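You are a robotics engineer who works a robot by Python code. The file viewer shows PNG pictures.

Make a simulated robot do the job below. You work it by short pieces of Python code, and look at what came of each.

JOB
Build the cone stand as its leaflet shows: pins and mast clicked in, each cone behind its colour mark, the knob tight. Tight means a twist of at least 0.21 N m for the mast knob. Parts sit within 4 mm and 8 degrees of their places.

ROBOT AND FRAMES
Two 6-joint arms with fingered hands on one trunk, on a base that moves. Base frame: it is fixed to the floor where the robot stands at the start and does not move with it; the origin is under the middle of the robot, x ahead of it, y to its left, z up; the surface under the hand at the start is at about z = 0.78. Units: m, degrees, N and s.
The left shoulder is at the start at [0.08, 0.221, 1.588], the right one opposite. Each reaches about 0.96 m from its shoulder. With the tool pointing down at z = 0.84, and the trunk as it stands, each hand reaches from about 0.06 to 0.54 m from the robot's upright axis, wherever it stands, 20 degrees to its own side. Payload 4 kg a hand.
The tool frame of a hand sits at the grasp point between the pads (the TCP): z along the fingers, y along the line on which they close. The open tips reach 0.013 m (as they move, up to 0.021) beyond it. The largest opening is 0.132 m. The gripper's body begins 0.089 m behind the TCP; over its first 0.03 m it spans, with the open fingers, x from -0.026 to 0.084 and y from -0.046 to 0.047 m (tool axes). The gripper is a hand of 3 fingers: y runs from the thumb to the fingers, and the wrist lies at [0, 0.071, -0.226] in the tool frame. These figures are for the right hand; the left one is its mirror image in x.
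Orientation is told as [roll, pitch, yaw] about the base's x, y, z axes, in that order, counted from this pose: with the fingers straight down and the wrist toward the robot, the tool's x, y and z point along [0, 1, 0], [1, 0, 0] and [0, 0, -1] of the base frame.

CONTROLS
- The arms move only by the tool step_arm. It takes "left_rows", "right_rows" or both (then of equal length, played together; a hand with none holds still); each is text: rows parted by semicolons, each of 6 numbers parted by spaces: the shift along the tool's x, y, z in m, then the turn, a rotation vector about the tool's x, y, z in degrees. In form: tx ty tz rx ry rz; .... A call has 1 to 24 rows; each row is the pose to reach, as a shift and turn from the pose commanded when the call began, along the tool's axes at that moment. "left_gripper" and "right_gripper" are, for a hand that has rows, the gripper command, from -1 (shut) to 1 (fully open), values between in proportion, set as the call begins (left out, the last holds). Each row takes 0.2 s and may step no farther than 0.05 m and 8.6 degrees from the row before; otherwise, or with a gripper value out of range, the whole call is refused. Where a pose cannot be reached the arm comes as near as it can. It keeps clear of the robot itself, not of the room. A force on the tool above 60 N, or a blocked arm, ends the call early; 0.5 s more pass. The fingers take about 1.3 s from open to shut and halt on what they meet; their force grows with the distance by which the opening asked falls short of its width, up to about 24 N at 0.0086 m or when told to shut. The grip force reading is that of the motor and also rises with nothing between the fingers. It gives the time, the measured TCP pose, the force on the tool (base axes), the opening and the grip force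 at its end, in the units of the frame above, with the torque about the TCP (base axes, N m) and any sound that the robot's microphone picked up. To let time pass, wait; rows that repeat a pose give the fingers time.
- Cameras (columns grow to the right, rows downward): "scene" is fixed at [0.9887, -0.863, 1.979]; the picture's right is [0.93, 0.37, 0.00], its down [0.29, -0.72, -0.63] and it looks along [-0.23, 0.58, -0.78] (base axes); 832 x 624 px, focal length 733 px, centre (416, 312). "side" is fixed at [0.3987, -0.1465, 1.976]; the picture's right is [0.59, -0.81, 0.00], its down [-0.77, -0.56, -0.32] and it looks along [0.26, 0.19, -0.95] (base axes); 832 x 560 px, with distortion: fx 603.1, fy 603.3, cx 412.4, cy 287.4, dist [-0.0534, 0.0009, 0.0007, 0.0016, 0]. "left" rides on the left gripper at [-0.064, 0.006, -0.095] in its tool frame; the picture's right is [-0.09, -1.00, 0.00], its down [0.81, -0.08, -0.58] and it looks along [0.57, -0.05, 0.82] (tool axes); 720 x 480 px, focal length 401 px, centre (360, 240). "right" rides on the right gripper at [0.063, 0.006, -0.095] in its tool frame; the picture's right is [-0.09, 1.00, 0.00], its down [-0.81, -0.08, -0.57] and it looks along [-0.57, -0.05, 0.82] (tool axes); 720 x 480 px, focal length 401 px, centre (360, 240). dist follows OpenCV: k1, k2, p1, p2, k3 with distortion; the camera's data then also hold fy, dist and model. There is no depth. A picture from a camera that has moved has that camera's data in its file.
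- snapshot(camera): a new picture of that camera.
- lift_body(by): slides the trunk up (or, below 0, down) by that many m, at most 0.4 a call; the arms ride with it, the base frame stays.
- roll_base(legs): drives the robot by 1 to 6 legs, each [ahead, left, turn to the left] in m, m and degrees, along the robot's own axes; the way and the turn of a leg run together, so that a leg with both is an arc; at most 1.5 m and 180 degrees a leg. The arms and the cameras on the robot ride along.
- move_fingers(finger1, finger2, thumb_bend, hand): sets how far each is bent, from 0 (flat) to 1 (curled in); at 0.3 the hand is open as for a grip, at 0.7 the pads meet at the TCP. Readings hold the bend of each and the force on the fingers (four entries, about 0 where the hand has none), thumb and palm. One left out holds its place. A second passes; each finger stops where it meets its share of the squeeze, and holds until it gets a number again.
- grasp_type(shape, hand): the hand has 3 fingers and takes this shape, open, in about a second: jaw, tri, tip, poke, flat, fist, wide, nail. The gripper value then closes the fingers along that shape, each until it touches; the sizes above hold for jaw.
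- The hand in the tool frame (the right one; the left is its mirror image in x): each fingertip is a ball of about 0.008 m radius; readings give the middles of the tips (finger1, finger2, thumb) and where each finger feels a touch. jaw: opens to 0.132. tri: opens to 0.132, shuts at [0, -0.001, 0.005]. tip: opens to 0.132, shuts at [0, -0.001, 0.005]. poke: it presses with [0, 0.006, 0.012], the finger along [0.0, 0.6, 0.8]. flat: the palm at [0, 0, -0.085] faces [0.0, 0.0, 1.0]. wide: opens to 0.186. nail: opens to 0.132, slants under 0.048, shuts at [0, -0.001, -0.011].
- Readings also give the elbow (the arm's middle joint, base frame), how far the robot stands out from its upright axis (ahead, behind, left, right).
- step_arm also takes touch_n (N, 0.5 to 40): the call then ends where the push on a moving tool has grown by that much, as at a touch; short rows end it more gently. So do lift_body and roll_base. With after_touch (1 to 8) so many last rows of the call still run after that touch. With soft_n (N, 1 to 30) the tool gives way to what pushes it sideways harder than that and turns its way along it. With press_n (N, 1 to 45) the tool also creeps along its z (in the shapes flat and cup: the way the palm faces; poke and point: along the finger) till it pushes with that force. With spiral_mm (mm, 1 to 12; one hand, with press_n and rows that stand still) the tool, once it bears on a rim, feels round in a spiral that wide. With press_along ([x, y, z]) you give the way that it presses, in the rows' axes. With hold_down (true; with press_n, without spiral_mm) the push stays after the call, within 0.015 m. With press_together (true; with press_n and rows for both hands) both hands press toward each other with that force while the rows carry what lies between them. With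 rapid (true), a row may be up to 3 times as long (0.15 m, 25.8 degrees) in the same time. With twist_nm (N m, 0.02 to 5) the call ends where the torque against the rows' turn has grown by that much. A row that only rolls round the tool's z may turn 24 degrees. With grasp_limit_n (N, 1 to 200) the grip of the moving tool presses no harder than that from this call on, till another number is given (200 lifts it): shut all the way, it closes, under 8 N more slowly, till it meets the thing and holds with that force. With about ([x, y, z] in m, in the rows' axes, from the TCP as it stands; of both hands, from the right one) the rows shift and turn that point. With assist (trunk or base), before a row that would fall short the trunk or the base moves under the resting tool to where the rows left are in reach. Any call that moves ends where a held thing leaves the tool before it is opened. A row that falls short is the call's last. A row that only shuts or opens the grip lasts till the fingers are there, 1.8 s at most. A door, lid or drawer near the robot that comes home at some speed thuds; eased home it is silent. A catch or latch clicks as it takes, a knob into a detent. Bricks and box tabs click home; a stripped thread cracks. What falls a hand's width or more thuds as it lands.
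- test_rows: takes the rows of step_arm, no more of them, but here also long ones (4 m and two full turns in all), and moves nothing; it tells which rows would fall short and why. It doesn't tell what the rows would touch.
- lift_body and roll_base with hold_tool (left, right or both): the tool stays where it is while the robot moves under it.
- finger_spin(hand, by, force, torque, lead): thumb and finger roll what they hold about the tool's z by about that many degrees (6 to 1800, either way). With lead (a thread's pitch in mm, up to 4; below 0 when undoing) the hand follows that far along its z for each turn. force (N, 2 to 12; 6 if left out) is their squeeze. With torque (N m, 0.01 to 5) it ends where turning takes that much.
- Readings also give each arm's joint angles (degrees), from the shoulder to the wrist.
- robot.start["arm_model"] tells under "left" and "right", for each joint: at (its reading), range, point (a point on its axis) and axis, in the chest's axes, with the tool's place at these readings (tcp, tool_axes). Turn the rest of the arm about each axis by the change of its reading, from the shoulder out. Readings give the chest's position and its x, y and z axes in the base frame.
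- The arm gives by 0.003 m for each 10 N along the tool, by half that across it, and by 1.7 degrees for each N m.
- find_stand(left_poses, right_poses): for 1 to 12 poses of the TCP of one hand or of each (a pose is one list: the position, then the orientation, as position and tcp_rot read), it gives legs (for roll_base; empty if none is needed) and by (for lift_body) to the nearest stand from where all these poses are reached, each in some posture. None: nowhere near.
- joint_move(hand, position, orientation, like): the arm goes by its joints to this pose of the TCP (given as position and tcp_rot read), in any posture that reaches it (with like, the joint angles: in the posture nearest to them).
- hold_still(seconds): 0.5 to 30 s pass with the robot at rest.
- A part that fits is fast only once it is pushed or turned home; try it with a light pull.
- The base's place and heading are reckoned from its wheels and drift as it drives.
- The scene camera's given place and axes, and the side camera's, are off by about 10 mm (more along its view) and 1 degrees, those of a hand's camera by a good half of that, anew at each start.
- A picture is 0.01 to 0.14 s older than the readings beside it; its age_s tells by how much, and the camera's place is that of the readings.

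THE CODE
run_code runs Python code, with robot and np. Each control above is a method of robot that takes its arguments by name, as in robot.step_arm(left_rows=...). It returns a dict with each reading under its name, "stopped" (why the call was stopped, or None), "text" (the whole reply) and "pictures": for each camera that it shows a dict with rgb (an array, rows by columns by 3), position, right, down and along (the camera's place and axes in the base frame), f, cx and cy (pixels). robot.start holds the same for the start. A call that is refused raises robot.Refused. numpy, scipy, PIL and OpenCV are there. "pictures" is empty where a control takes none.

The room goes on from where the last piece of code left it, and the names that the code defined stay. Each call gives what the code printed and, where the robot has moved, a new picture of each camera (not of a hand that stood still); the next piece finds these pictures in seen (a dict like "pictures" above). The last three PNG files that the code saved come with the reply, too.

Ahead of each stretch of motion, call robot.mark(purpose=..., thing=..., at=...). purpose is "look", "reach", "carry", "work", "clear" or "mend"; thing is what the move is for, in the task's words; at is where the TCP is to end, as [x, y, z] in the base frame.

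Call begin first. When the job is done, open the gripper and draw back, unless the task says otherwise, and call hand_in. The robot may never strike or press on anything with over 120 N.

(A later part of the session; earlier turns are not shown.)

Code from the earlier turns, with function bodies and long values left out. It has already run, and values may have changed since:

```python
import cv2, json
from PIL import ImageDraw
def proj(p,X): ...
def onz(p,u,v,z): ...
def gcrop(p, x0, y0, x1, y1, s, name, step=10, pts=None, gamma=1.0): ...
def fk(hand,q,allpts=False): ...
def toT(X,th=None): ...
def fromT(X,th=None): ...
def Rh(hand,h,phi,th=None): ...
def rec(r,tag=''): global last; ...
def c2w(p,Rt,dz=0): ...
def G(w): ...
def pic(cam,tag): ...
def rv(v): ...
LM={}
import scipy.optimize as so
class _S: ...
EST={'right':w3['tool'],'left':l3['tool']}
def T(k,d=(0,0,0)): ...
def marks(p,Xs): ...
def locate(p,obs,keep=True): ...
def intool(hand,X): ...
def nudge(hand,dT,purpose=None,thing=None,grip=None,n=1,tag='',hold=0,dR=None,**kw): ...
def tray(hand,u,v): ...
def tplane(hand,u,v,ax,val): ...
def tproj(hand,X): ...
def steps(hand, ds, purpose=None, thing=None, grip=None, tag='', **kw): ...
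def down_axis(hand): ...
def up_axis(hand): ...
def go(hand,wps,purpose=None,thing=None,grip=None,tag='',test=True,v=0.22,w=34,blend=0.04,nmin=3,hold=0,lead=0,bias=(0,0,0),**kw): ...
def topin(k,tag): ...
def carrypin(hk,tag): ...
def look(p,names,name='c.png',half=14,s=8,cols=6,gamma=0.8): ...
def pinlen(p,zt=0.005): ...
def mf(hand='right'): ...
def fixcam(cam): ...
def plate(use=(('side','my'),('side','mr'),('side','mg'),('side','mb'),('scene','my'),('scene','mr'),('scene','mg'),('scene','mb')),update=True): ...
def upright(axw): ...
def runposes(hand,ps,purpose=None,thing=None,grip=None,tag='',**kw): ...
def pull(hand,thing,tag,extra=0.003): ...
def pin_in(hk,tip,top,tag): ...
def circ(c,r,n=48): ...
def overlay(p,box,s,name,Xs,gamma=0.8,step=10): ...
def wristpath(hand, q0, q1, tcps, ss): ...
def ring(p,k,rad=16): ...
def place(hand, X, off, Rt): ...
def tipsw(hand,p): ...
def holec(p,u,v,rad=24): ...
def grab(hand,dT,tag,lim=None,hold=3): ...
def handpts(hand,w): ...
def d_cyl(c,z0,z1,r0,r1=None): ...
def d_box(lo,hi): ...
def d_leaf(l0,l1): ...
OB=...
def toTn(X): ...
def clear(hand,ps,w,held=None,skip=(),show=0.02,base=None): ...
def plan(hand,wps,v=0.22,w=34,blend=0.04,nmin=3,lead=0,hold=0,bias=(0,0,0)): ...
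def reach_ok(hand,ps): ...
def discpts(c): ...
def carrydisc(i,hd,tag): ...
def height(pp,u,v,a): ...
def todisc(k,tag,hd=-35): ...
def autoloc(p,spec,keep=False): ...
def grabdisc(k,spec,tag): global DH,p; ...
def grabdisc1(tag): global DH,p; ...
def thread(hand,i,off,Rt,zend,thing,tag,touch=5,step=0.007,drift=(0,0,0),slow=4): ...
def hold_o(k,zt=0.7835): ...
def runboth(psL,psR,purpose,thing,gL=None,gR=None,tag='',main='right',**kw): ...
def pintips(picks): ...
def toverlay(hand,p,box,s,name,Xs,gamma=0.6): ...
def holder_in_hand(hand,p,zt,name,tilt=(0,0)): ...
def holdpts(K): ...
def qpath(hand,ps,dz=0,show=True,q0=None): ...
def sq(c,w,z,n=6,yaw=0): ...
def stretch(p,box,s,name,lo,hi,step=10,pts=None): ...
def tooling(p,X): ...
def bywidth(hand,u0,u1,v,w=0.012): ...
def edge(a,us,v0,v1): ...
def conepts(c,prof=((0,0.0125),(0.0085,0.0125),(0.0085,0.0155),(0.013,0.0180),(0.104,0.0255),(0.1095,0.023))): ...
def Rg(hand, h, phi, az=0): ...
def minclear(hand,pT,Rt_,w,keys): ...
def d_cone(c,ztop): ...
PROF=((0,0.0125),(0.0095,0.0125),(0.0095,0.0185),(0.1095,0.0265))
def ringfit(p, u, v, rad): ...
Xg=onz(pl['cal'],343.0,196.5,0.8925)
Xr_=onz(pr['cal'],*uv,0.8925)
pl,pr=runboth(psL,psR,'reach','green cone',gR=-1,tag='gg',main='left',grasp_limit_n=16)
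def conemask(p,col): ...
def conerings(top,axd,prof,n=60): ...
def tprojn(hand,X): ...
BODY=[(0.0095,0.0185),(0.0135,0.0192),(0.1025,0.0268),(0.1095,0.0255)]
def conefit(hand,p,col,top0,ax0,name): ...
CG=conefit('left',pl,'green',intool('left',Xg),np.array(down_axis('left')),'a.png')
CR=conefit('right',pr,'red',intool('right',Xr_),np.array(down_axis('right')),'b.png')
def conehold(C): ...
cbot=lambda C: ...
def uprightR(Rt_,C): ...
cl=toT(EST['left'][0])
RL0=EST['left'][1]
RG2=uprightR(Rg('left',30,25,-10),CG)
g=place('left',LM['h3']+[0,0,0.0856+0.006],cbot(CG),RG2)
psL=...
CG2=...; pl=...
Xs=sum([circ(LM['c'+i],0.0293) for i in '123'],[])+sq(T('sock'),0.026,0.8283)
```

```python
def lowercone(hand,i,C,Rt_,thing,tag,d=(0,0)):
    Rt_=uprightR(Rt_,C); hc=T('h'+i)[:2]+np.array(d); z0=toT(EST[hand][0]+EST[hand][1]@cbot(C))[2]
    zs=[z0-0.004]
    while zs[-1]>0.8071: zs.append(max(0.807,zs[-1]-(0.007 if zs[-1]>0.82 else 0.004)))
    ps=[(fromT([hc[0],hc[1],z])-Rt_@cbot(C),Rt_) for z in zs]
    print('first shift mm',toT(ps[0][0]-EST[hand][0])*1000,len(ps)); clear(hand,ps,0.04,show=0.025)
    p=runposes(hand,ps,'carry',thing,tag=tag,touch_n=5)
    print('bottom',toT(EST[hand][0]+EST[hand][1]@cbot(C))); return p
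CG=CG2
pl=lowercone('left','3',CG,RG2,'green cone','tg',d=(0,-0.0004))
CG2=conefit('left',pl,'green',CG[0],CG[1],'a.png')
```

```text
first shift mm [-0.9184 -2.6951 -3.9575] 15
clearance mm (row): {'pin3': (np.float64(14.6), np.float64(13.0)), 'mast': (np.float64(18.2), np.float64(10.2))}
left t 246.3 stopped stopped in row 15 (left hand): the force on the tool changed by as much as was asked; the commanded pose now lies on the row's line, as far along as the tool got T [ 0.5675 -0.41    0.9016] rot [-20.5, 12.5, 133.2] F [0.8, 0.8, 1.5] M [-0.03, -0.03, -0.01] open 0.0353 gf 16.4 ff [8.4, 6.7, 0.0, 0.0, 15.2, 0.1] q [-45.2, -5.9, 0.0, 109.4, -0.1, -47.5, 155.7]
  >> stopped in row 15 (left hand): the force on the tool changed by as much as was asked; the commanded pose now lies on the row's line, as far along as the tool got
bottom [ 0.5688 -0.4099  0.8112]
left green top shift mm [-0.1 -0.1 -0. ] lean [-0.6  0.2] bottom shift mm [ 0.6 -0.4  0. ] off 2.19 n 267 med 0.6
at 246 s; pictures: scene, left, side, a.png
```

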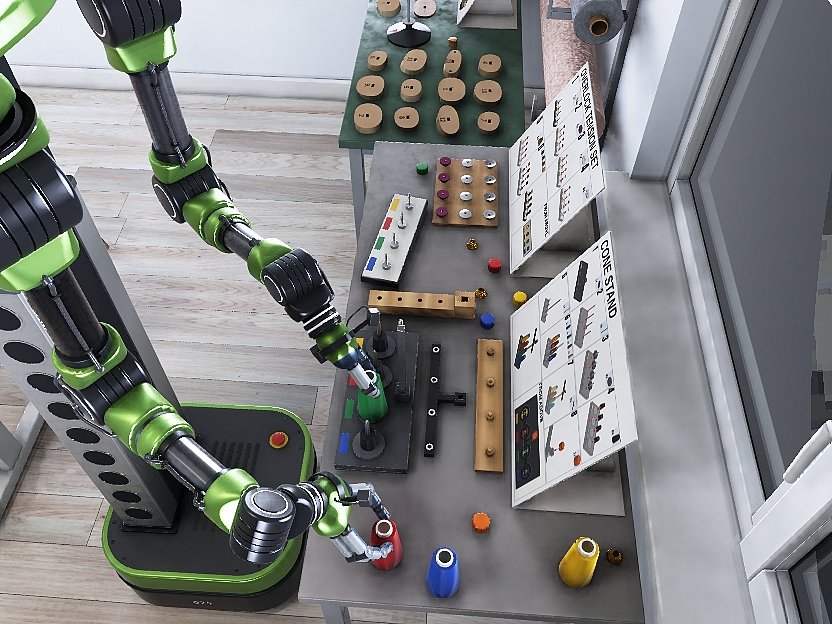

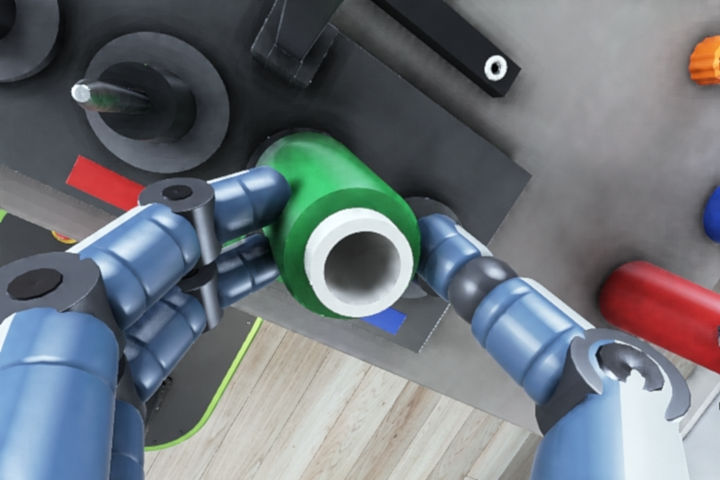

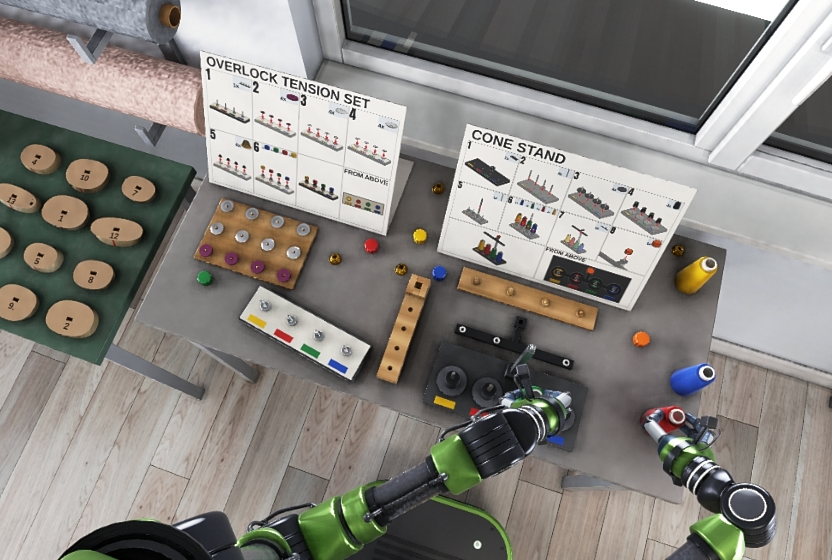

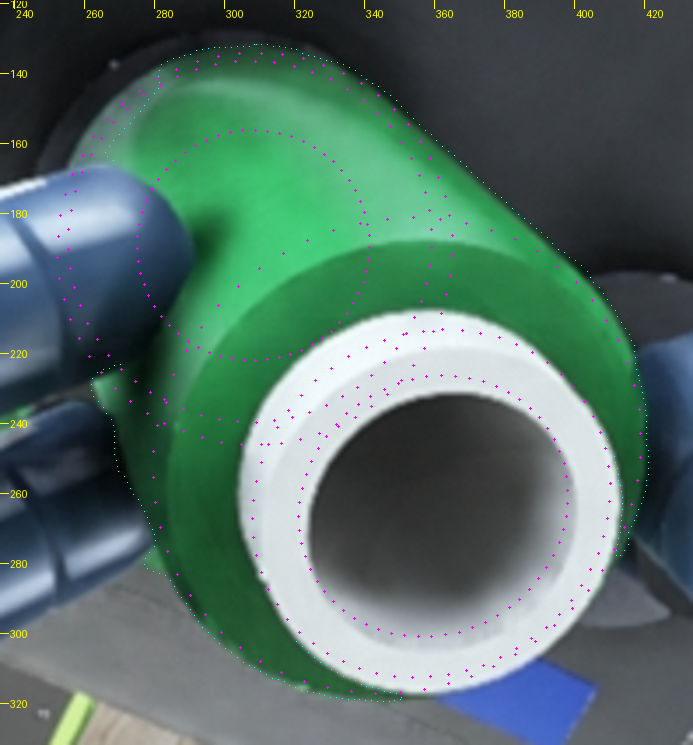

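```python
OB['green']=d_cone(T('h3'),0.9195)
cl=toT(EST['left'][0]); RL0=EST['left'][1]; RW=Rh('left',10,0)
psL=plan('left',[([cl[0]-0.004,cl[1],0.965],RL0),([0.525,-0.385,0.99],RL0),([0.525,-0.22,0.975],Rg('left',20,14,-5)),([0.60,-0.05,0.93],RW)],v=0.17,w=34,blend=[0.025,0.04,0.06],lead=1)
clear('left',psL,0.05,show=0.05); qq=qpath('left',psL,show=False); print(len(psL),qq.min(0),qq.max(0))
cr=toT(EST['right'][0]); Rr0=EST['right'][1]; RC2=uprightR(Rh('right',-22,40),CR)
g=place('right',LM['h2']+[0,0,0.0856+0.006],cbot(CR),RC2); print(g)
psR=plan('right',[([cr[0]-0.003,cr[1],0.94],Rr0),([0.53,-0.61,1.02],Rr0),([0.505,-0.43,1.035],RC2),([0.515,-0.335,1.025],RC2),([g[0],g[1],1.015],RC2),(g,RC2)],v=0.14,w=34,blend=[0.03,0.05,0.04,0.03,0.015],lead=2)
clear('right',psR,0.04,held=conehold(CR),skip=('red',),show=0.05); qq=qpath('right',psR); print(len(psR))
def armpts(hand,ps):
    qs=qpath(hand,ps,show=False); out=[]
    for (tp,Rt_),q in zip(ps,qs):
        H=handpts(hand,0.05); P=[np.c_[tp+H[:,:3]@Rt_.T,H[:,3]]]
        pts=fk(hand,q,True)[2]; e,w_=c2w(pts[3],np.eye(3))[0],c2w(pts[5],np.eye(3))[0]
        P.append(np.array([[*(e+(w_-e)*t),0.055] for t in np.linspace(0,1,8)])); out.append(np.concatenate(P))
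    return out
def between(psL,psR):
    n=max(len(psL),len(psR)); A=armpts('left',list(psL)+[psL[-1]]*(n-len(psL))); B=armpts('right',list(psR)+[psR[-1]]*(n-len(psR)))
    print('arm gap mm',[int(1000*(np.linalg.norm(a[:,None,:3]-b[None,:,:3],axis=2)-a[:,None,3]-b[None,:,3]).min()) for a,b in zip(A,B)])
between(psL,psR)
```

```text
clearance mm (row): {'pin2': (np.float64(26.0), np.float64(0.2)), 'pin3': (np.float64(19.0), np.float64(0.2)), 'pin4': (np.float64(34.6), np.float64(0.2)), 'hold3': (np.float64(39.8), np.float64(0.2)), 'mast': (np.float64(19.7), np.float64(0.2)), 'green': (np.float64(2.7), np.float64(0.2))}
19 [ -45.4794  -15.8609    0.      105.8249   -0.218  -112.242    99.0916] [ 17.1949   6.6412   0.     134.2436  43.8592 -47.5189 156.0186]
[ 0.5667 -0.3341  0.985 ]
clearance mm (row): {'table': (np.float64(-0.8), np.float64(0.2)), 'pin1': (np.float64(42.0), np.float64(24.0)), 'pin2': (np.float64(10.2), np.float64(24.0)), 'pin3': (np.float64(42.0), np.float64(24.0)), 'blue': (np.float64(50.0), np.float64(0.2)), 'mast': (np.float64(26.7), np.float64(23.0)), 'green': (np.float64(25.4), np.float64(24.0))}
1 [ 0.615 -0.666  0.874] [ 36.  -9. 105.  54. -92.  43.] 0.0
2 [ 0.615 -0.666  0.874] [ 36.  -9. 105.  54. -92.  43.] 0.0
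3 [ 0.614 -0.666  0.886] [ 36.  -9. 107.  54. -93.  45.] 0.0
4 [ 0.613 -0.666  0.901] [ 36.  -9. 109.  54. -94.  47.] 0.0
5 [ 0.612 -0.665  0.919] [ 36.  -9. 112.  54. -96.  50.] 0.0
6 [ 0.606 -0.662  0.939] [ 36.  -9. 116.  55. -98.  52.] 0.0
7 [ 0.594 -0.654  0.957] [  36.  -11.  121.   55. -100.   55.] 0.0
8 [ 0.578 -0.643  0.973] [  36.  -13.  125.   55. -101.   57.] 0.0
9 [ 0.56  -0.631  0.99 ] [  36.  -16.  131.   56. -103.   59.] 0.0
10 [ 0.543 -0.614  1.007] [  36.  -19.  136.   56. -103.   61.] 0.0
11 [ 0.53  -0.59   1.019] [ 31. -23. 141.  54. -99.  65.] 0.0
12 [ 0.523 -0.56   1.024] [ 22. -28. 145.  48. -90.  72.] 0.0
13 [ 0.519 -0.529  1.027] [  9. -31. 147.  40. -79.  82.] 0.0
14 [ 0.514 -0.498  1.029] [ -6. -32. 147.  28. -68.  96.] 0.0064
15 [ 0.51  -0.467  1.032] [-22. -31. 147.  11. -64. 115.] 0.0058
16 [ 0.508 -0.437  1.033] [-34. -28. 146.  -3. -66. 131.] 0.0
17 [ 0.508 -0.408  1.032] [-41. -24. 144. -10. -68. 139.] 0.0
18 [ 0.51 -0.38  1.03] [-46. -20. 141. -14. -70. 143.] 0.0
19 [ 0.514 -0.355  1.027] [-50. -17. 138. -17. -71. 146.] 0.0
20 [ 0.527 -0.338  1.023] [-50. -14. 135. -17. -71. 146.] 0.0
21 [ 0.547 -0.334  1.019] [-47. -11. 132. -15. -70. 144.] 0.0
22 [ 0.563 -0.334  1.012] [-45. -10. 130. -13. -68. 142.] 0.0
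23 [ 0.567 -0.334  0.997] [-44. -11. 128. -13. -65. 142.] 0.0
24 [ 0.567 -0.334  0.985] [-44. -11. 126. -13. -63. 143.] 0.0
24
arm gap mm [139, 143, 145, 148, 156, 167, 181, 194, 211, 228, 238, 240, 240, 239, 237, 231, 223, 206, 186, 173, 171, 167, 162, 158]
at 246 s; pictures: none, as the robot has not moved
```

```python
RW=Rh('left',15,0)
psL=plan('left',[([cl[0]-0.004,cl[1],0.965],RL0),([0.525,-0.385,0.99],RL0),([0.525,-0.22,0.975],Rg('left',22,14,-5)),([0.61,-0.06,0.925],RW)],v=0.17,w=34,blend=[0.025,0.04,0.06],lead=1)
psR=plan('right',[([cr[0]-0.003,cr[1],0.935],Rr0),([0.53,-0.61,0.995],Rr0),([0.497,-0.44,1.005],RC2),([0.50,-0.335,1.01],RC2),([g[0],g[1],1.012],RC2),(g,RC2)],v=0.14,w=34,blend=[0.03,0.05,0.04,0.03,0.015],lead=2)
m=clear('right',psR,0.04,held=conehold(CR),skip=('red','table'),show=0.05); qq=qpath('right',psR,show=False); print(len(psR),qq.min(0),qq.max(0))
between(psL,psR)
if qq[:,3].max()<146.5:
    psL=list(psL)+[psL[-1]]*(len(psR)-len(psL))
    pl,pr=runboth(psL,psR,'carry','red cone',gL=G(0.052),tag='or',main='right'); del OB['red']
    CR2=conefit('right',pr,'red',CR[0],CR[1],'a.png')
    overlay(pr,(0,0,720,480),1.5,'b.png',[LM[k] for k in('sock','c4','q4','q2','c2','c1','q1','mb','mg','mr','my','e1','e2','e3','e4')]+circ(LM['c1'],0.0293)+circ(LM['c2'],0.0293),step=50)
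    print('bottom - pin axis',toT(EST['right'][0]+EST['right'][1]@cbot(CR2))-T('h2'))
```

```text
clearance mm (row): {'pin1': (np.float64(42.0), np.float64(24.0)), 'pin2': (np.float64(10.2), np.float64(24.0)), 'pin3': (np.float64(42.0), np.float64(24.0)), 'pin4': (np.float64(38.6), np.float64(13.8)), 'blue': (np.float64(50.0), np.float64(0.2)), 'mast': (np.float64(26.7), np.float64(24.0)), 'green': (np.float64(24.4), np.float64(16.8))}
24 [ -52.8871  -35.3121    0.      104.5829  -19.8254 -101.1591   43.4731] [ 36.4511  -8.8159   0.     144.7595  55.2374 -57.9025 149.6623]
arm gap mm [139, 143, 145, 148, 155, 165, 177, 190, 205, 217, 222, 224, 224, 223, 222, 219, 209, 188, 169, 163, 167, 161, 159, 156]
right hand would fall short: row 11, 12, 13, 14, 15, 16, 17, 18, 19, 20, 21, 22, 23, 24 (row 11: the arm would meet the robot's body; short by 0.023 m and 3.0 degrees; the last pose is in reach with the trunk moved by -0.1 m; with assist the robot looks for a place from which the rows are in reach)
left fingertips at the last pose, as now bent (base frame): [[0.599, 0.14, 0.919], [0.577, 0.13, 0.919], [0.615, 0.092, 0.92]]
right fingertips at the last pose, as now bent (base frame): [[0.647, -0.187, 0.989], [0.629, -0.186, 0.974], [0.642, -0.138, 0.981]]
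Traceback (most recent call last):
  File "code132", line 9, in <module>
    pl,pr=runboth(psL,psR,'carry','red cone',gL=G(0.052),tag='or',main='right'); del OB['red']
          ~~~~~~~^^^^^^^^^^^^^^^^^^^^^^^^^^^^^^^^^^^^^^^^^^^^^^^^^^^^^^^^^^^^^^
  File "code72", line 8, in runboth
    if not t.startswith('every row'): print(t); raise RuntimeError('reach')
                                                ^^^^^^^^^^^^^^^^^^^^^^^^^^^
RuntimeError: reach
at 246 s; pictures: scene, side
```

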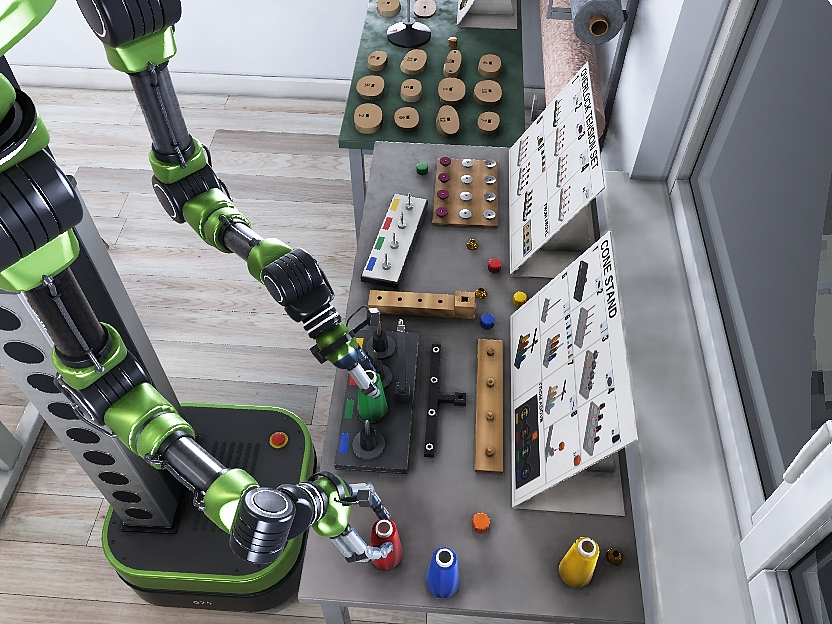

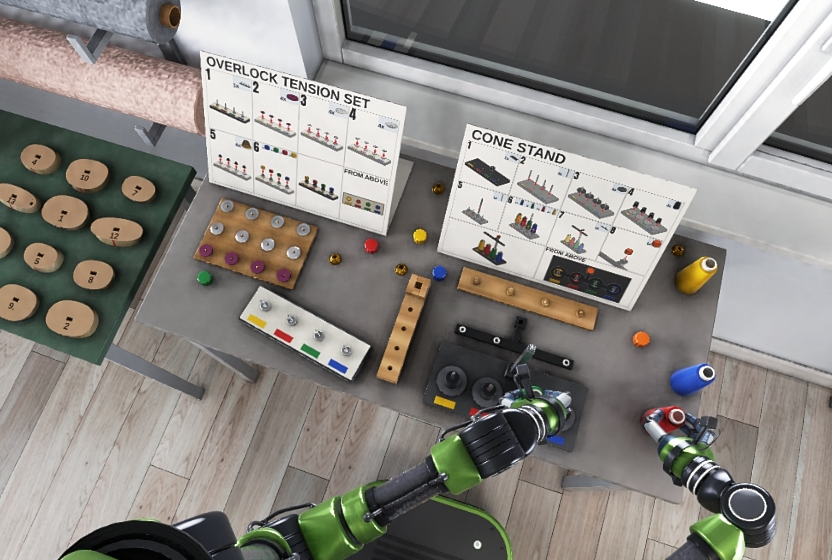

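```python
print(last['right_chest'] if 'right_chest' in last else [k for k in last if 'chest' in k])
cands={}
for nm,a_,z_,ph in(('A',0.552,1.055,40),('B',0.55,1.035,28),('C',0.545,1.045,32)):
    Rm_=uprightR(Rh('right',-10,40),CR) if ph==40 else Rh('right',-10,ph)
    ps=plan('right',[([cr[0]-0.003,cr[1],0.945],Rr0),([a_+0.02,-0.58,z_-0.015],Rh('right',-3,ph)),([a_,-0.43,z_],Rm_),([g[0]-0.008,g[1]-0.005,z_-0.005],Rh('right',-20,(ph+40)/2)),(g,RC2)],v=0.14,w=34,blend=[0.03,0.05,0.04,0.03],lead=2)
    print(nm,len(ps)); clear('right',ps,0.04,held=conehold(CR),skip=('red','table'),show=0.05); qq=qpath('right',ps,show=False); print(qq.min(0),qq.max(0)); print(reach_ok('right',ps)); cands[nm]=ps
```

```text
['chest position', 'chest axes']
A 24
clearance mm (row): {'pin1': (np.float64(42.0), np.float64(24.0)), 'pin2': (np.float64(10.2), np.float64(24.0)), 'pin3': (np.float64(42.0), np.float64(24.0)), 'blue': (np.float64(50.0), np.float64(0.2)), 'mast': (np.float64(26.4), np.float64(19.5)), 'green': (np.float64(25.4), np.float64(24.0))}
[-44.3135 -21.1484   0.     104.5829 -13.1063 -98.5619  43.4731] [ 36.1819  -8.6964   0.     145.5428  54.5105 -63.1945 142.5496]
right hand would fall short: row 18, 19, 20, 21, 22, 23, 24 (row 18: the arm would meet the other arm; short by 0.007 m and 1.0 degrees; the last pose is in reach with the trunk moved by -0.1 m; with assist the robot looks for a place from which the rows are in reach)
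right fingertips at the last pose, as now bent (base frame): [[0.647, -0.187, 0.989], [0.629, -0.186, 0.974], [0.642, -0.138, 0.981]]
False
B 24
clearance mm (row): {'pin1': (np.float64(42.0), np.float64(24.0)), 'pin2': (np.float64(10.2), np.float64(24.0)), 'pin3': (np.float64(42.0), np.float64(24.0)), 'pin4': (np.float64(46.1), np.float64(14.5)), 'blue': (np.float64(50.0), np.float64(0.2)), 'mast': (np.float64(26.7), np.float64(24.0)), 'green': (np.float64(19.4), np.float64(18.5))}
[ -44.3135  -14.6454    0.      104.5829  -13.1063 -104.1299   43.4731] [ 36.1738  -8.7209   0.     141.8276  54.3362 -63.1945 142.5496]
right hand would fall short: row 19, 20, 21, 22, 23, 24 (row 19: the arm would meet the other arm; short by 0.021 m and 3.0 degrees; the last pose is in reach with the trunk moved by -0.1 m; with assist the robot looks for a place from which the rows are in reach)
right fingertips at the last pose, as now bent (base frame): [[0.647, -0.187, 0.989], [0.629, -0.186, 0.974], [0.642, -0.138, 0.981]]
False
C 24
clearance mm (row): {'pin1': (np.float64(42.0), np.float64(24.0)), 'pin2': (np.float64(10.2), np.float64(24.0)), 'pin3': (np.float64(42.0), np.float64(24.0)), 'blue': (np.float64(50.0), np.float64(0.2)), 'mast': (np.float64(26.7), np.float64(24.0)), 'green': (np.float64(25.4), np.float64(24.0))}
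[ -44.3135  -17.6117    0.      104.5829  -13.1063 -102.0926   43.4731] [ 36.1792  -8.7082   0.     144.3831  54.3715 -63.1945 142.5496]
right hand would fall short: row 19, 20, 21, 22, 23, 24 (row 19: the arm would meet the other arm; short by 0.024 m and 3.0 degrees; the last pose is in reach with the trunk moved by -0.1 m; with assist the robot looks for a place from which the rows are in reach)
right fingertips at the last pose, as now bent (base frame): [[0.647, -0.187, 0.989], [0.629, -0.186, 0.974], [0.642, -0.138, 0.981]]
False
at 246 s; pictures: scene, side
```

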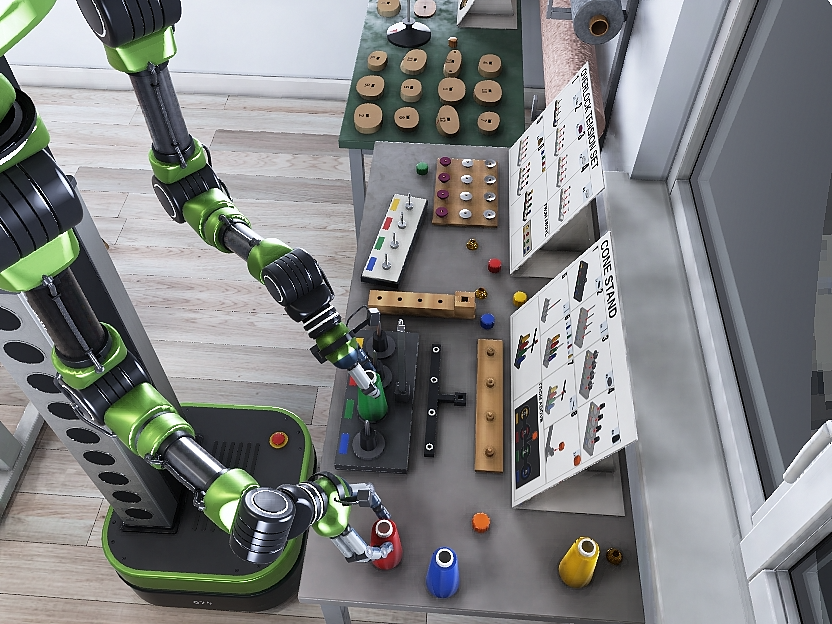

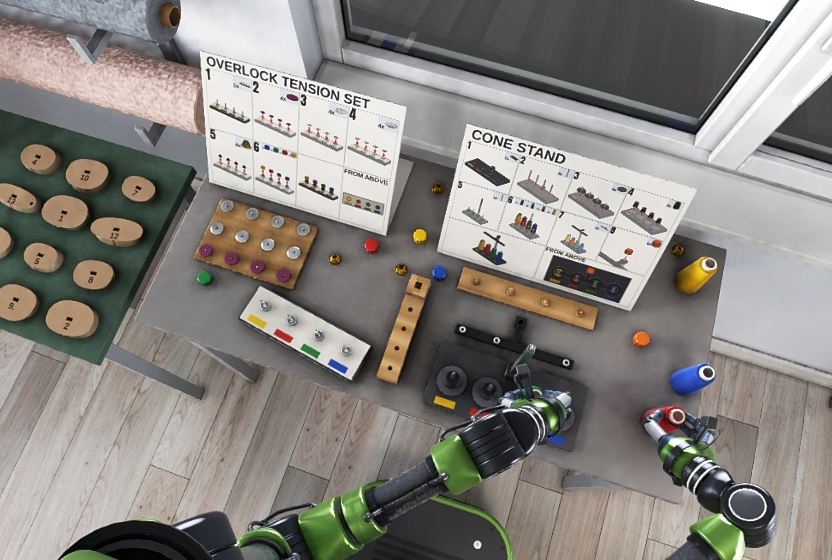

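```python
psR=cands['C']; psL=list(psL)+[psL[-1]]*(len(psR)-len(psL)); between(psL,psR)
pl,pr=runboth(psL,psR,'carry','red cone',gL=G(0.052),tag='or',main='right'); del OB['red']
CR2=conefit('right',pr,'red',CR[0],CR[1],'a.png')
overlay(pr,(0,0,720,480),1.5,'b.png',[LM[k] for k in('sock','c4','q4','q2','c2','c1','q1','mb','mg','mr','my','e1','e2','e3','e4')]+circ(LM['c1'],0.0293)+circ(LM['c2'],0.0293)+circ(LM['h3']+[0,0,0.1165],0.0125),step=50)
print('bottom - pin axis',toT(EST['right'][0]+EST['right'][1]@cbot(CR2))-T('h2'))
```

```text
arm gap mm [139, 143, 145, 148, 157, 169, 184, 194, 206, 219, 230, 237, 240, 241, 239, 234, 228, 218, 207, 185, 169, 163, 161, 156]
   reading-target mm [-0.8 -0.  -1.9] deg [-0.16  0.07  0.17]
left t 253.0 stopped None T [ 0.6093 -0.0603  0.9226] rot [0.1, 0.1, 121.5] F [-0.2, 0.6, 0.3] M [0.02, -0.03, 0.0] open 0.0515 gf 0.0 ff [0.0, 0.0, 0.0, 0.1, 0.0, 0.0] q [15.5, 5.6, 0.0, 106.1, 42.4, -107.2, 103.4]
   reading-target mm [ 1.1 -0.4 -0.1] deg [0.19 0.14 0.19]
right t 253.0 stopped None T [ 0.5679 -0.3346  0.9845] rot [39.1, -0.6, -95.5] F [0.3, 0.1, -0.7] M [0.01, 0.03, -0.01] open 0.0339 gf 15.8 ff [7.7, 5.6, 0.0, 0.0, 14.0, 0.1] q [-44.3, -12.2, 0.0, 126.9, -12.8, -62.9, 142.4]
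right red top shift mm [0.6 0.7 0. ] lean [-0.9  0.5] bottom shift mm [ 2.5 -0.7  0. ] off 2.87 n 365 med 0.86
bottom - pin axis [ 0.003  -0.0006  0.0915]
at 253 s; pictures: scene, right, left, side, a.png, b.png
```

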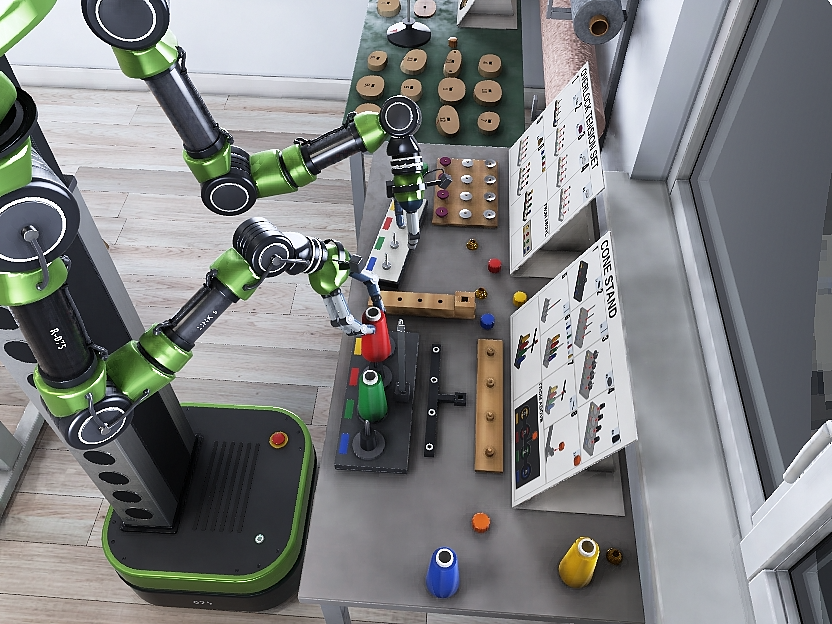

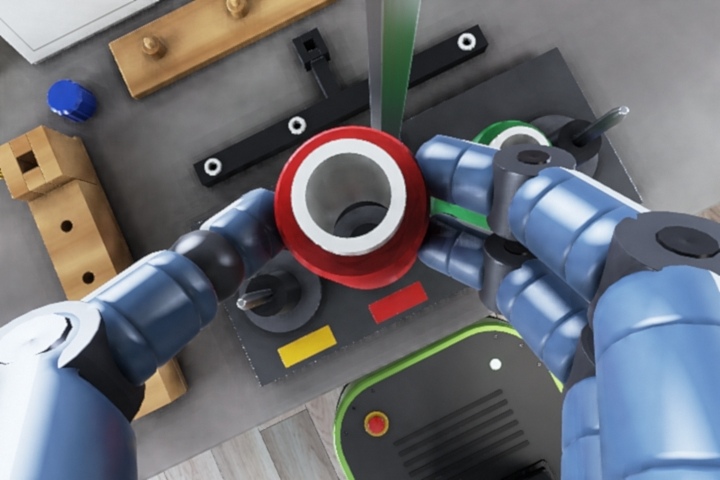

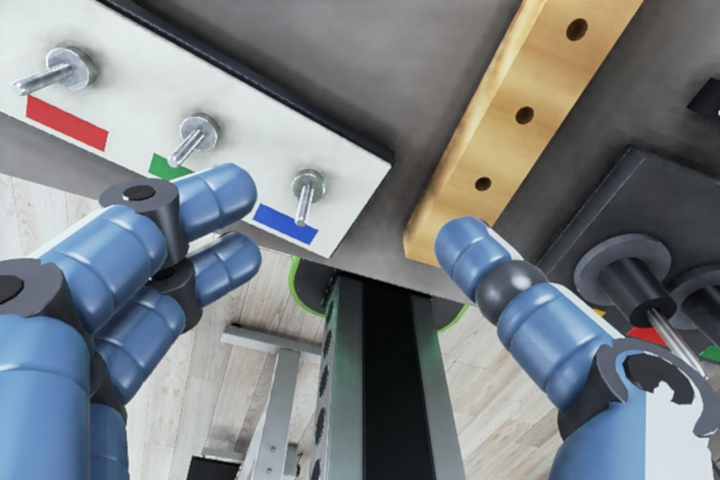

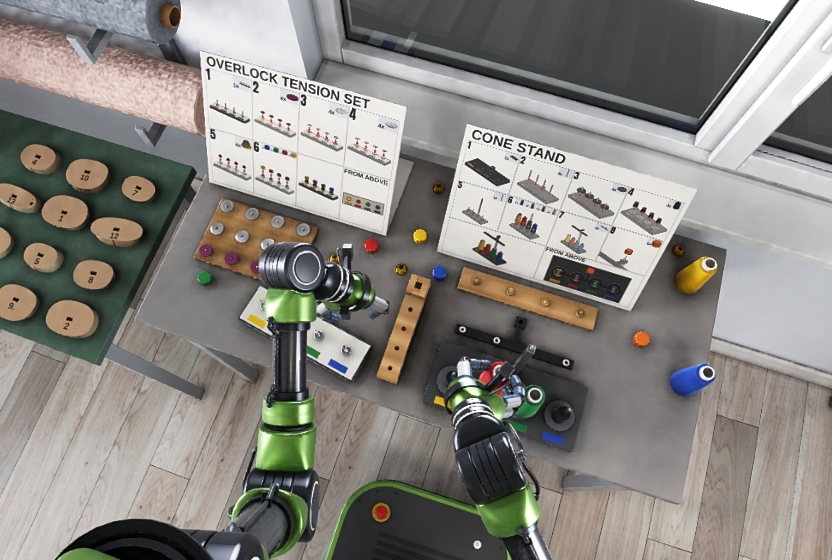

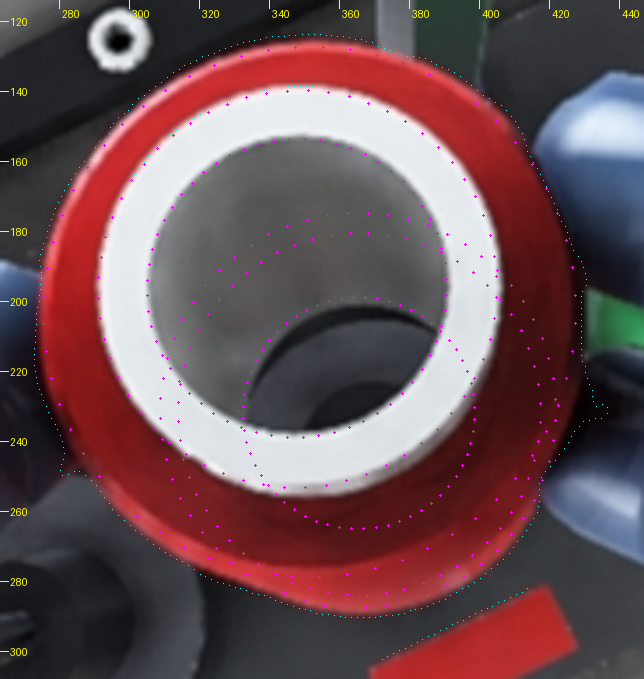

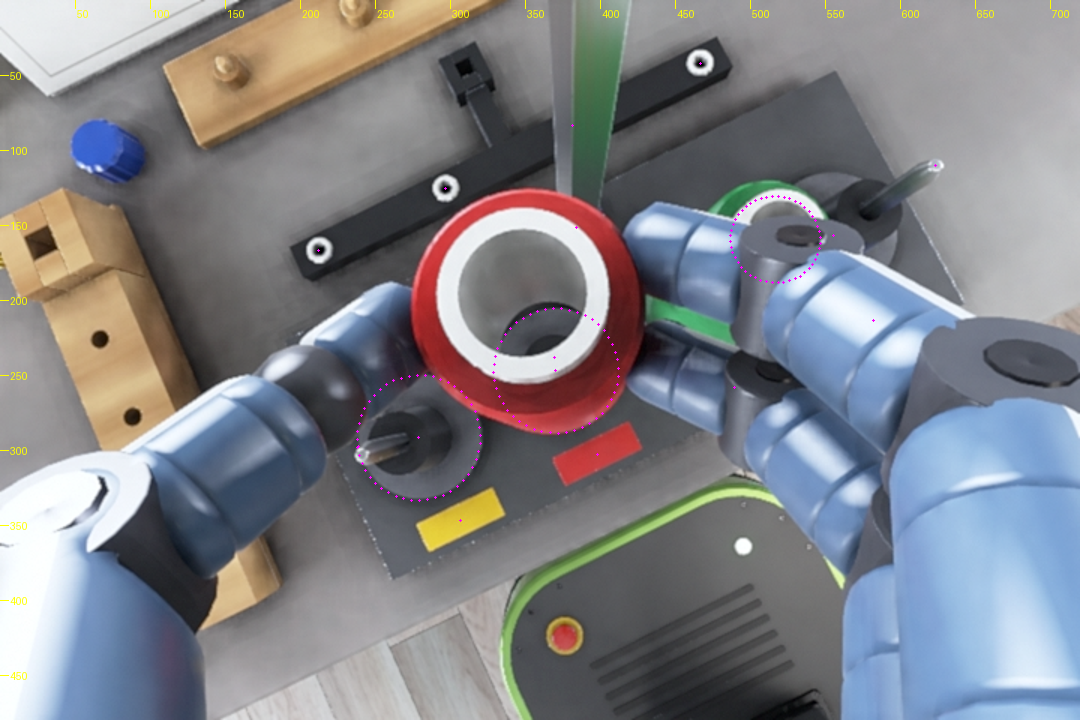

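```python
autoloc(pr,[('e1','ring',12),('e2','ring',12),('e4','ring',12),('my','col',40),('mr','col',36)])
CR=CR2
pr=lowercone('right','2',CR,RC2,'red cone','tr',d=(0.0008,-0.0002))
CR2=conefit('right',pr,'red',CR[0],CR[1],'a.png')
```

```text
located T [ 0.5673 -0.3343  0.985 ] shift mm [-0.5  0.2  0.1] [0.01 0.04 0.01] {'e1': [-0.1, -0.0], 'e2': [-0.2, -0.1], 'e4': [0.0, 0.1], 'my': [0.0, 0.2], 'mr': [0.2, 0.1]}
first shift mm [-0.7611 -0.4344 -3.9189] 14
clearance mm (row): {'pin1': (np.float64(24.3), np.float64(14.0)), 'pin2': (np.float64(17.0), np.float64(14.0)), 'green': (np.float64(11.5), np.float64(14.0))}
right t 257.5 stopped stopped in row 14 (right hand): the force on the tool changed by as much as was asked; the commanded pose now lies on the row's line, as far along as the tool got T [ 0.566  -0.3348  0.9003] rot [38.4, -0.4, -96.0] F [-0.1, 0.7, 1.5] M [0.01, 0.0, 0.01] open 0.0335 gf 16.2 ff [8.5, 5.7, 0.0, 0.0, 14.4, 0.1] q [-44.1, -14.8, 0.0, 115.1, -14.8, -49.2, 147.1]
  >> stopped in row 14 (right hand): the force on the tool changed by as much as was asked; the commanded pose now lies on the row's line, as far along as the tool got
bottom [ 0.5702 -0.3364  0.81  ]
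right red top shift mm [-0.5 -0.  -0. ] lean [-1.2  0.3] bottom shift mm [ 1.3 -0.3  0. ] off 3.5 n 289 med 0.78
at 258 s; pictures: scene, right, side, a.png
```

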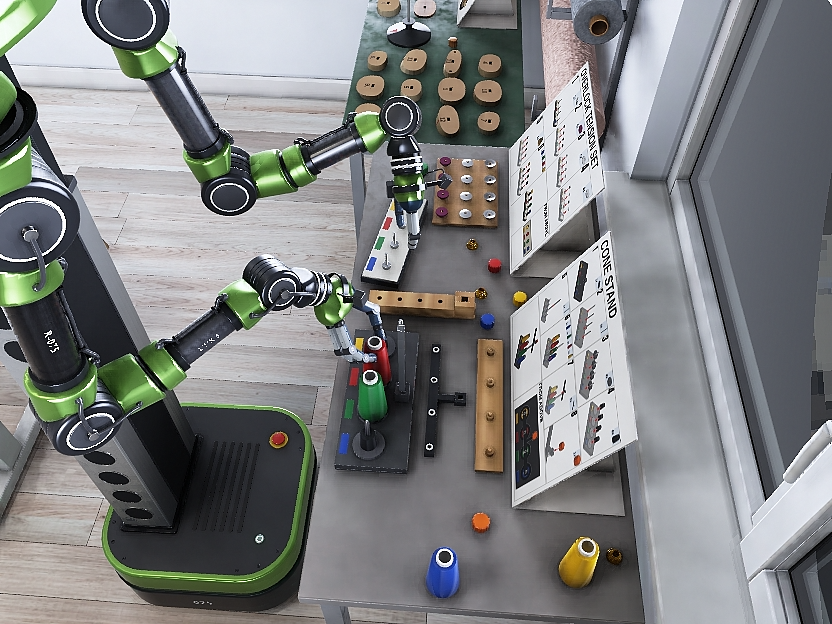

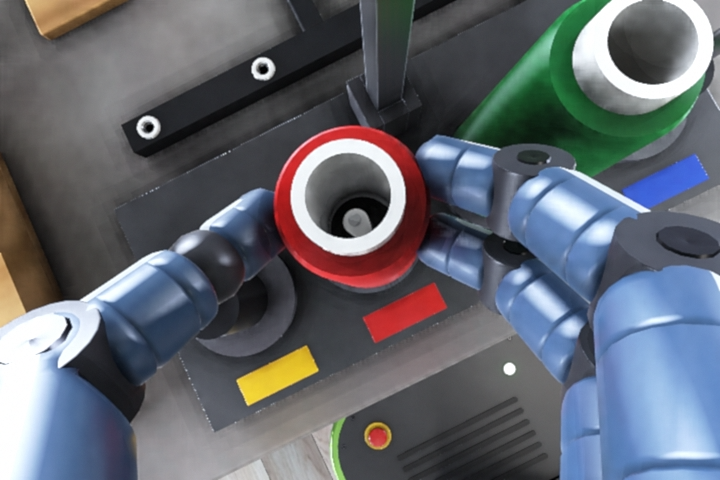

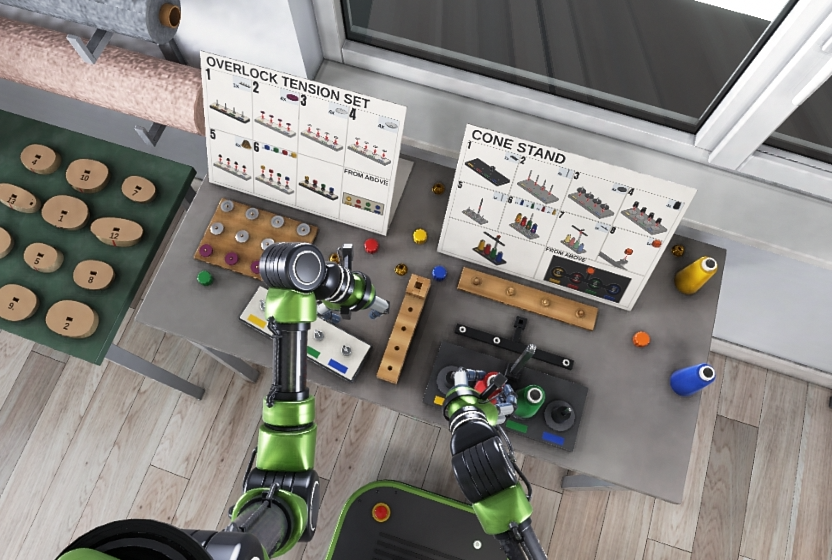

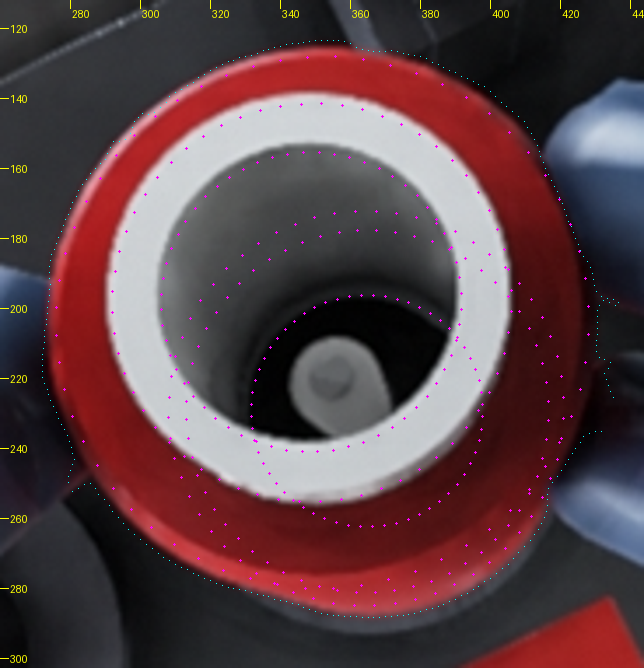

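```python
OB['red']=d_cone(T('h2'),0.9195)
pw=pic('right','pg'); overlay(pw,(360,0,530,120),4,'a.png',conepts(LM['blue'],((0.1025,0.0268),(0.1095,0.0255))),step=20)
cr=toT(EST['right'][0]); Rr0=EST['right'][1]; RC=Rh('right',0,40); bc=T('blue')
gr=place('right',fromT([bc[0],bc[1],0.870]),(0,0.0003,0.0047),RC)
psR=plan('right',[([cr[0]-0.012,cr[1]+0.003,0.975],Rr0),([0.555,-0.47,0.985],Rh('right',-10,36)),(gr+[-0.085,0,0.07],RC),(gr+[-0.035,0,0.028],RC),(gr,RC)],v=0.15,w=34,blend=[0.03,0.05,0.05,0.02],lead=1)
clear('right',psR,0.052,show=0.05); qq=qpath('right',psR); print(len(psR)); print(reach_ok('right',psR))
```

```text
clearance mm (row): {'pin1': (np.float64(23.9), np.float64(0.2)), 'pin2': (np.float64(23.2), np.float64(0.2)), 'pin3': (np.float64(29.2), np.float64(0.2)), 'blue': (np.float64(6.5), np.float64(24.0)), 'hold2': (np.float64(44.7), np.float64(0.2)), 'mast': (np.float64(39.9), np.float64(7.5)), 'green': (np.float64(8.9), np.float64(0.2)), 'red': (np.float64(6.3), np.float64(0.2))}
1 [ 0.566 -0.335  0.901] [-43. -14. 114. -14. -49. 146.] 0.0
2 [ 0.564 -0.334  0.913] [-44. -14. 116. -14. -51. 146.] 0.0
3 [ 0.562 -0.334  0.928] [-44. -14. 119. -14. -54. 146.] 0.0
4 [ 0.559 -0.333  0.945] [-45. -14. 122. -14. -57. 146.] 0.0
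5 [ 0.556 -0.337  0.965] [-45. -14. 125. -13. -60. 145.] 0.0
6 [ 0.554 -0.355  0.976] [-41. -16. 129.  -8. -61. 139.] 0.0
7 [ 0.554 -0.38   0.979] [-35. -19. 132.  -1. -60. 130.] 0.0
8 [ 0.555 -0.407  0.98 ] [-28. -22. 134.   9. -61. 120.] 0.0
9 [ 0.555 -0.435  0.982] [-19. -23. 136.  19. -64. 109.] 0.0
10 [ 0.558 -0.465  0.982] [ -9. -24. 136.  29. -69.  97.] 0.0
11 [ 0.563 -0.495  0.98 ] [  0. -24. 136.  36. -73.  88.] 0.0
12 [ 0.572 -0.525  0.975] [  9. -22. 134.  41. -78.  80.] 0.0
13 [ 0.581 -0.554  0.97 ] [ 16. -20. 131.  45. -83.  73.] 0.0
14 [ 0.59  -0.584  0.965] [ 23. -17. 128.  49. -88.  67.] 0.0
15 [ 0.599 -0.613  0.96 ] [ 28. -14. 124.  51. -92.  63.] 0.0
16 [ 0.607 -0.641  0.955] [ 33. -11. 120.  53. -96.  59.] 0.0
17 [ 0.616 -0.668  0.95 ] [ 36.  -7. 116.  54. -98.  55.] 0.0
18 [ 0.627 -0.69   0.942] [  39.   -4.  111.   55. -100.   51.] 0.0
19 [ 0.644 -0.703  0.929] [ 39.  -1. 106.  55. -99.  49.] 0.0
20 [ 0.661 -0.705  0.915] [ 37.   1. 101.  54. -96.  48.] 0.0
21 [ 0.677 -0.705  0.902] [ 36.   3.  97.  54. -94.  47.] 0.0
22 [ 0.69  -0.705  0.891] [ 35.   4.  93.  54. -91.  46.] 0.0
23 [ 0.702 -0.705  0.881] [ 34.   6.  90.  54. -90.  45.] 0.0
24 [ 0.712 -0.705  0.874] [ 33.   7.  87.  54. -88.  44.] 0.0
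24
True
at 258 s; pictures: scene, side, a.png
```

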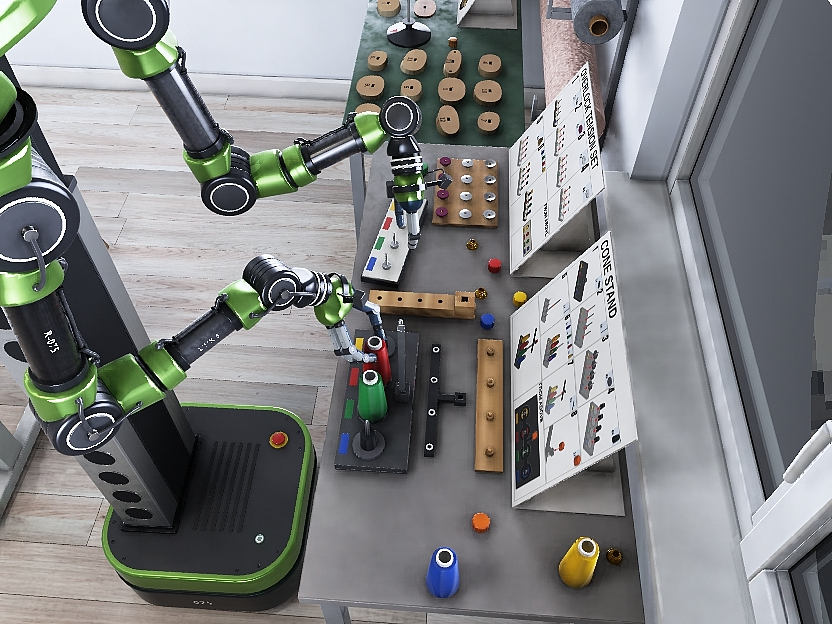

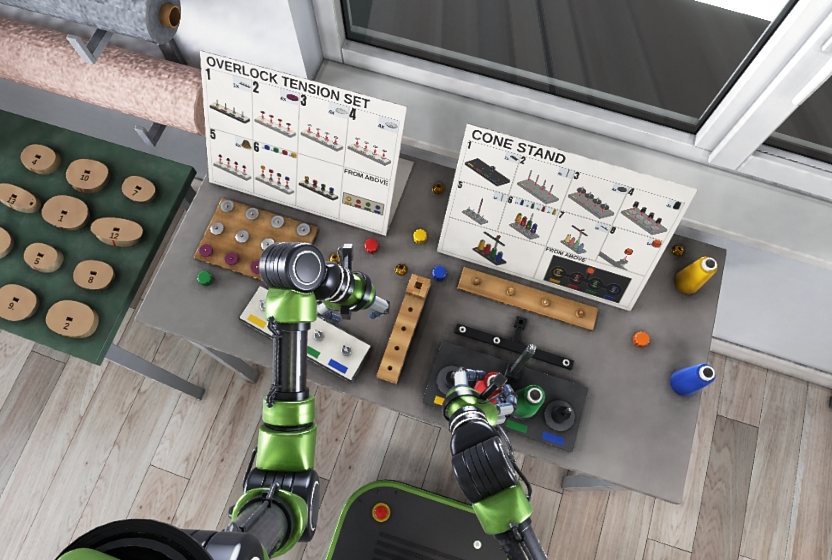

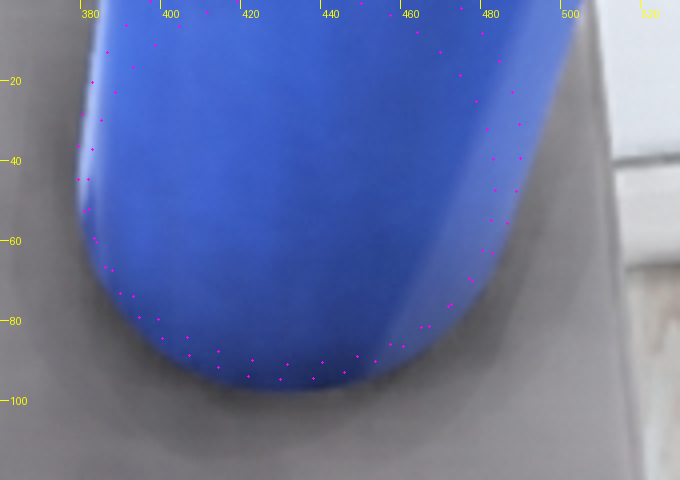

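```python
psR=plan('right',[([cr[0]-0.012,cr[1]+0.003,0.975],Rr0),([0.555,-0.47,0.985],Rh('right',-10,36)),(gr+[-0.10,0,0.08],RC),(gr+[-0.045,0,0.036],RC)],v=0.16,w=34,blend=[0.03,0.05,0.05],lead=1)
clear('right',psR,0.05,show=0.03)
pr=runposes('right',psR,'reach','blue cone',grip=G(0.05),tag='pb')
u,v=proj(pr['cal'],LM['blue']); uv,ax=ringfit(pr,u,v,55); Xb=onz(pr['cal'],*uv,0.8925); print((u,v),uv,toT(Xb),bc)
overlay(pr,(280,60,450,280),4,'a.png',conepts(Xb,PROF),step=20)
```

```text
clearance mm (row): {'pin1': (np.float64(24.4), np.float64(0.2)), 'pin2': (np.float64(22.3), np.float64(0.2)), 'green': (np.float64(9.6), np.float64(0.2)), 'red': (np.float64(5.3), np.float64(0.2))}
   reading-target mm [ 0.6 -1.6  0.4] deg [-0.07  0.06 -0.08]
right t 263.3 stopped None T [ 0.6672 -0.7057  0.9098] rot [40.0, -0.1, -73.7] F [0.2, 0.0, -1.3] M [0.05, -0.03, 0.0] open 0.0499 gf 0.1 ff [0.0, 0.0, 0.1, 0.0, 0.1, 0.0] q [37.2, 0.9, 0.0, 100.5, 54.4, -95.6, 47.4]
(np.float64(345.6835499922246), np.float64(81.30992470386809)) (345.1826400756836, 82.63129806518555) [ 0.7142 -0.7049  0.8925] [ 0.7145 -0.7051  0.8926]
at 263 s; pictures: scene, right, side, a.png
```

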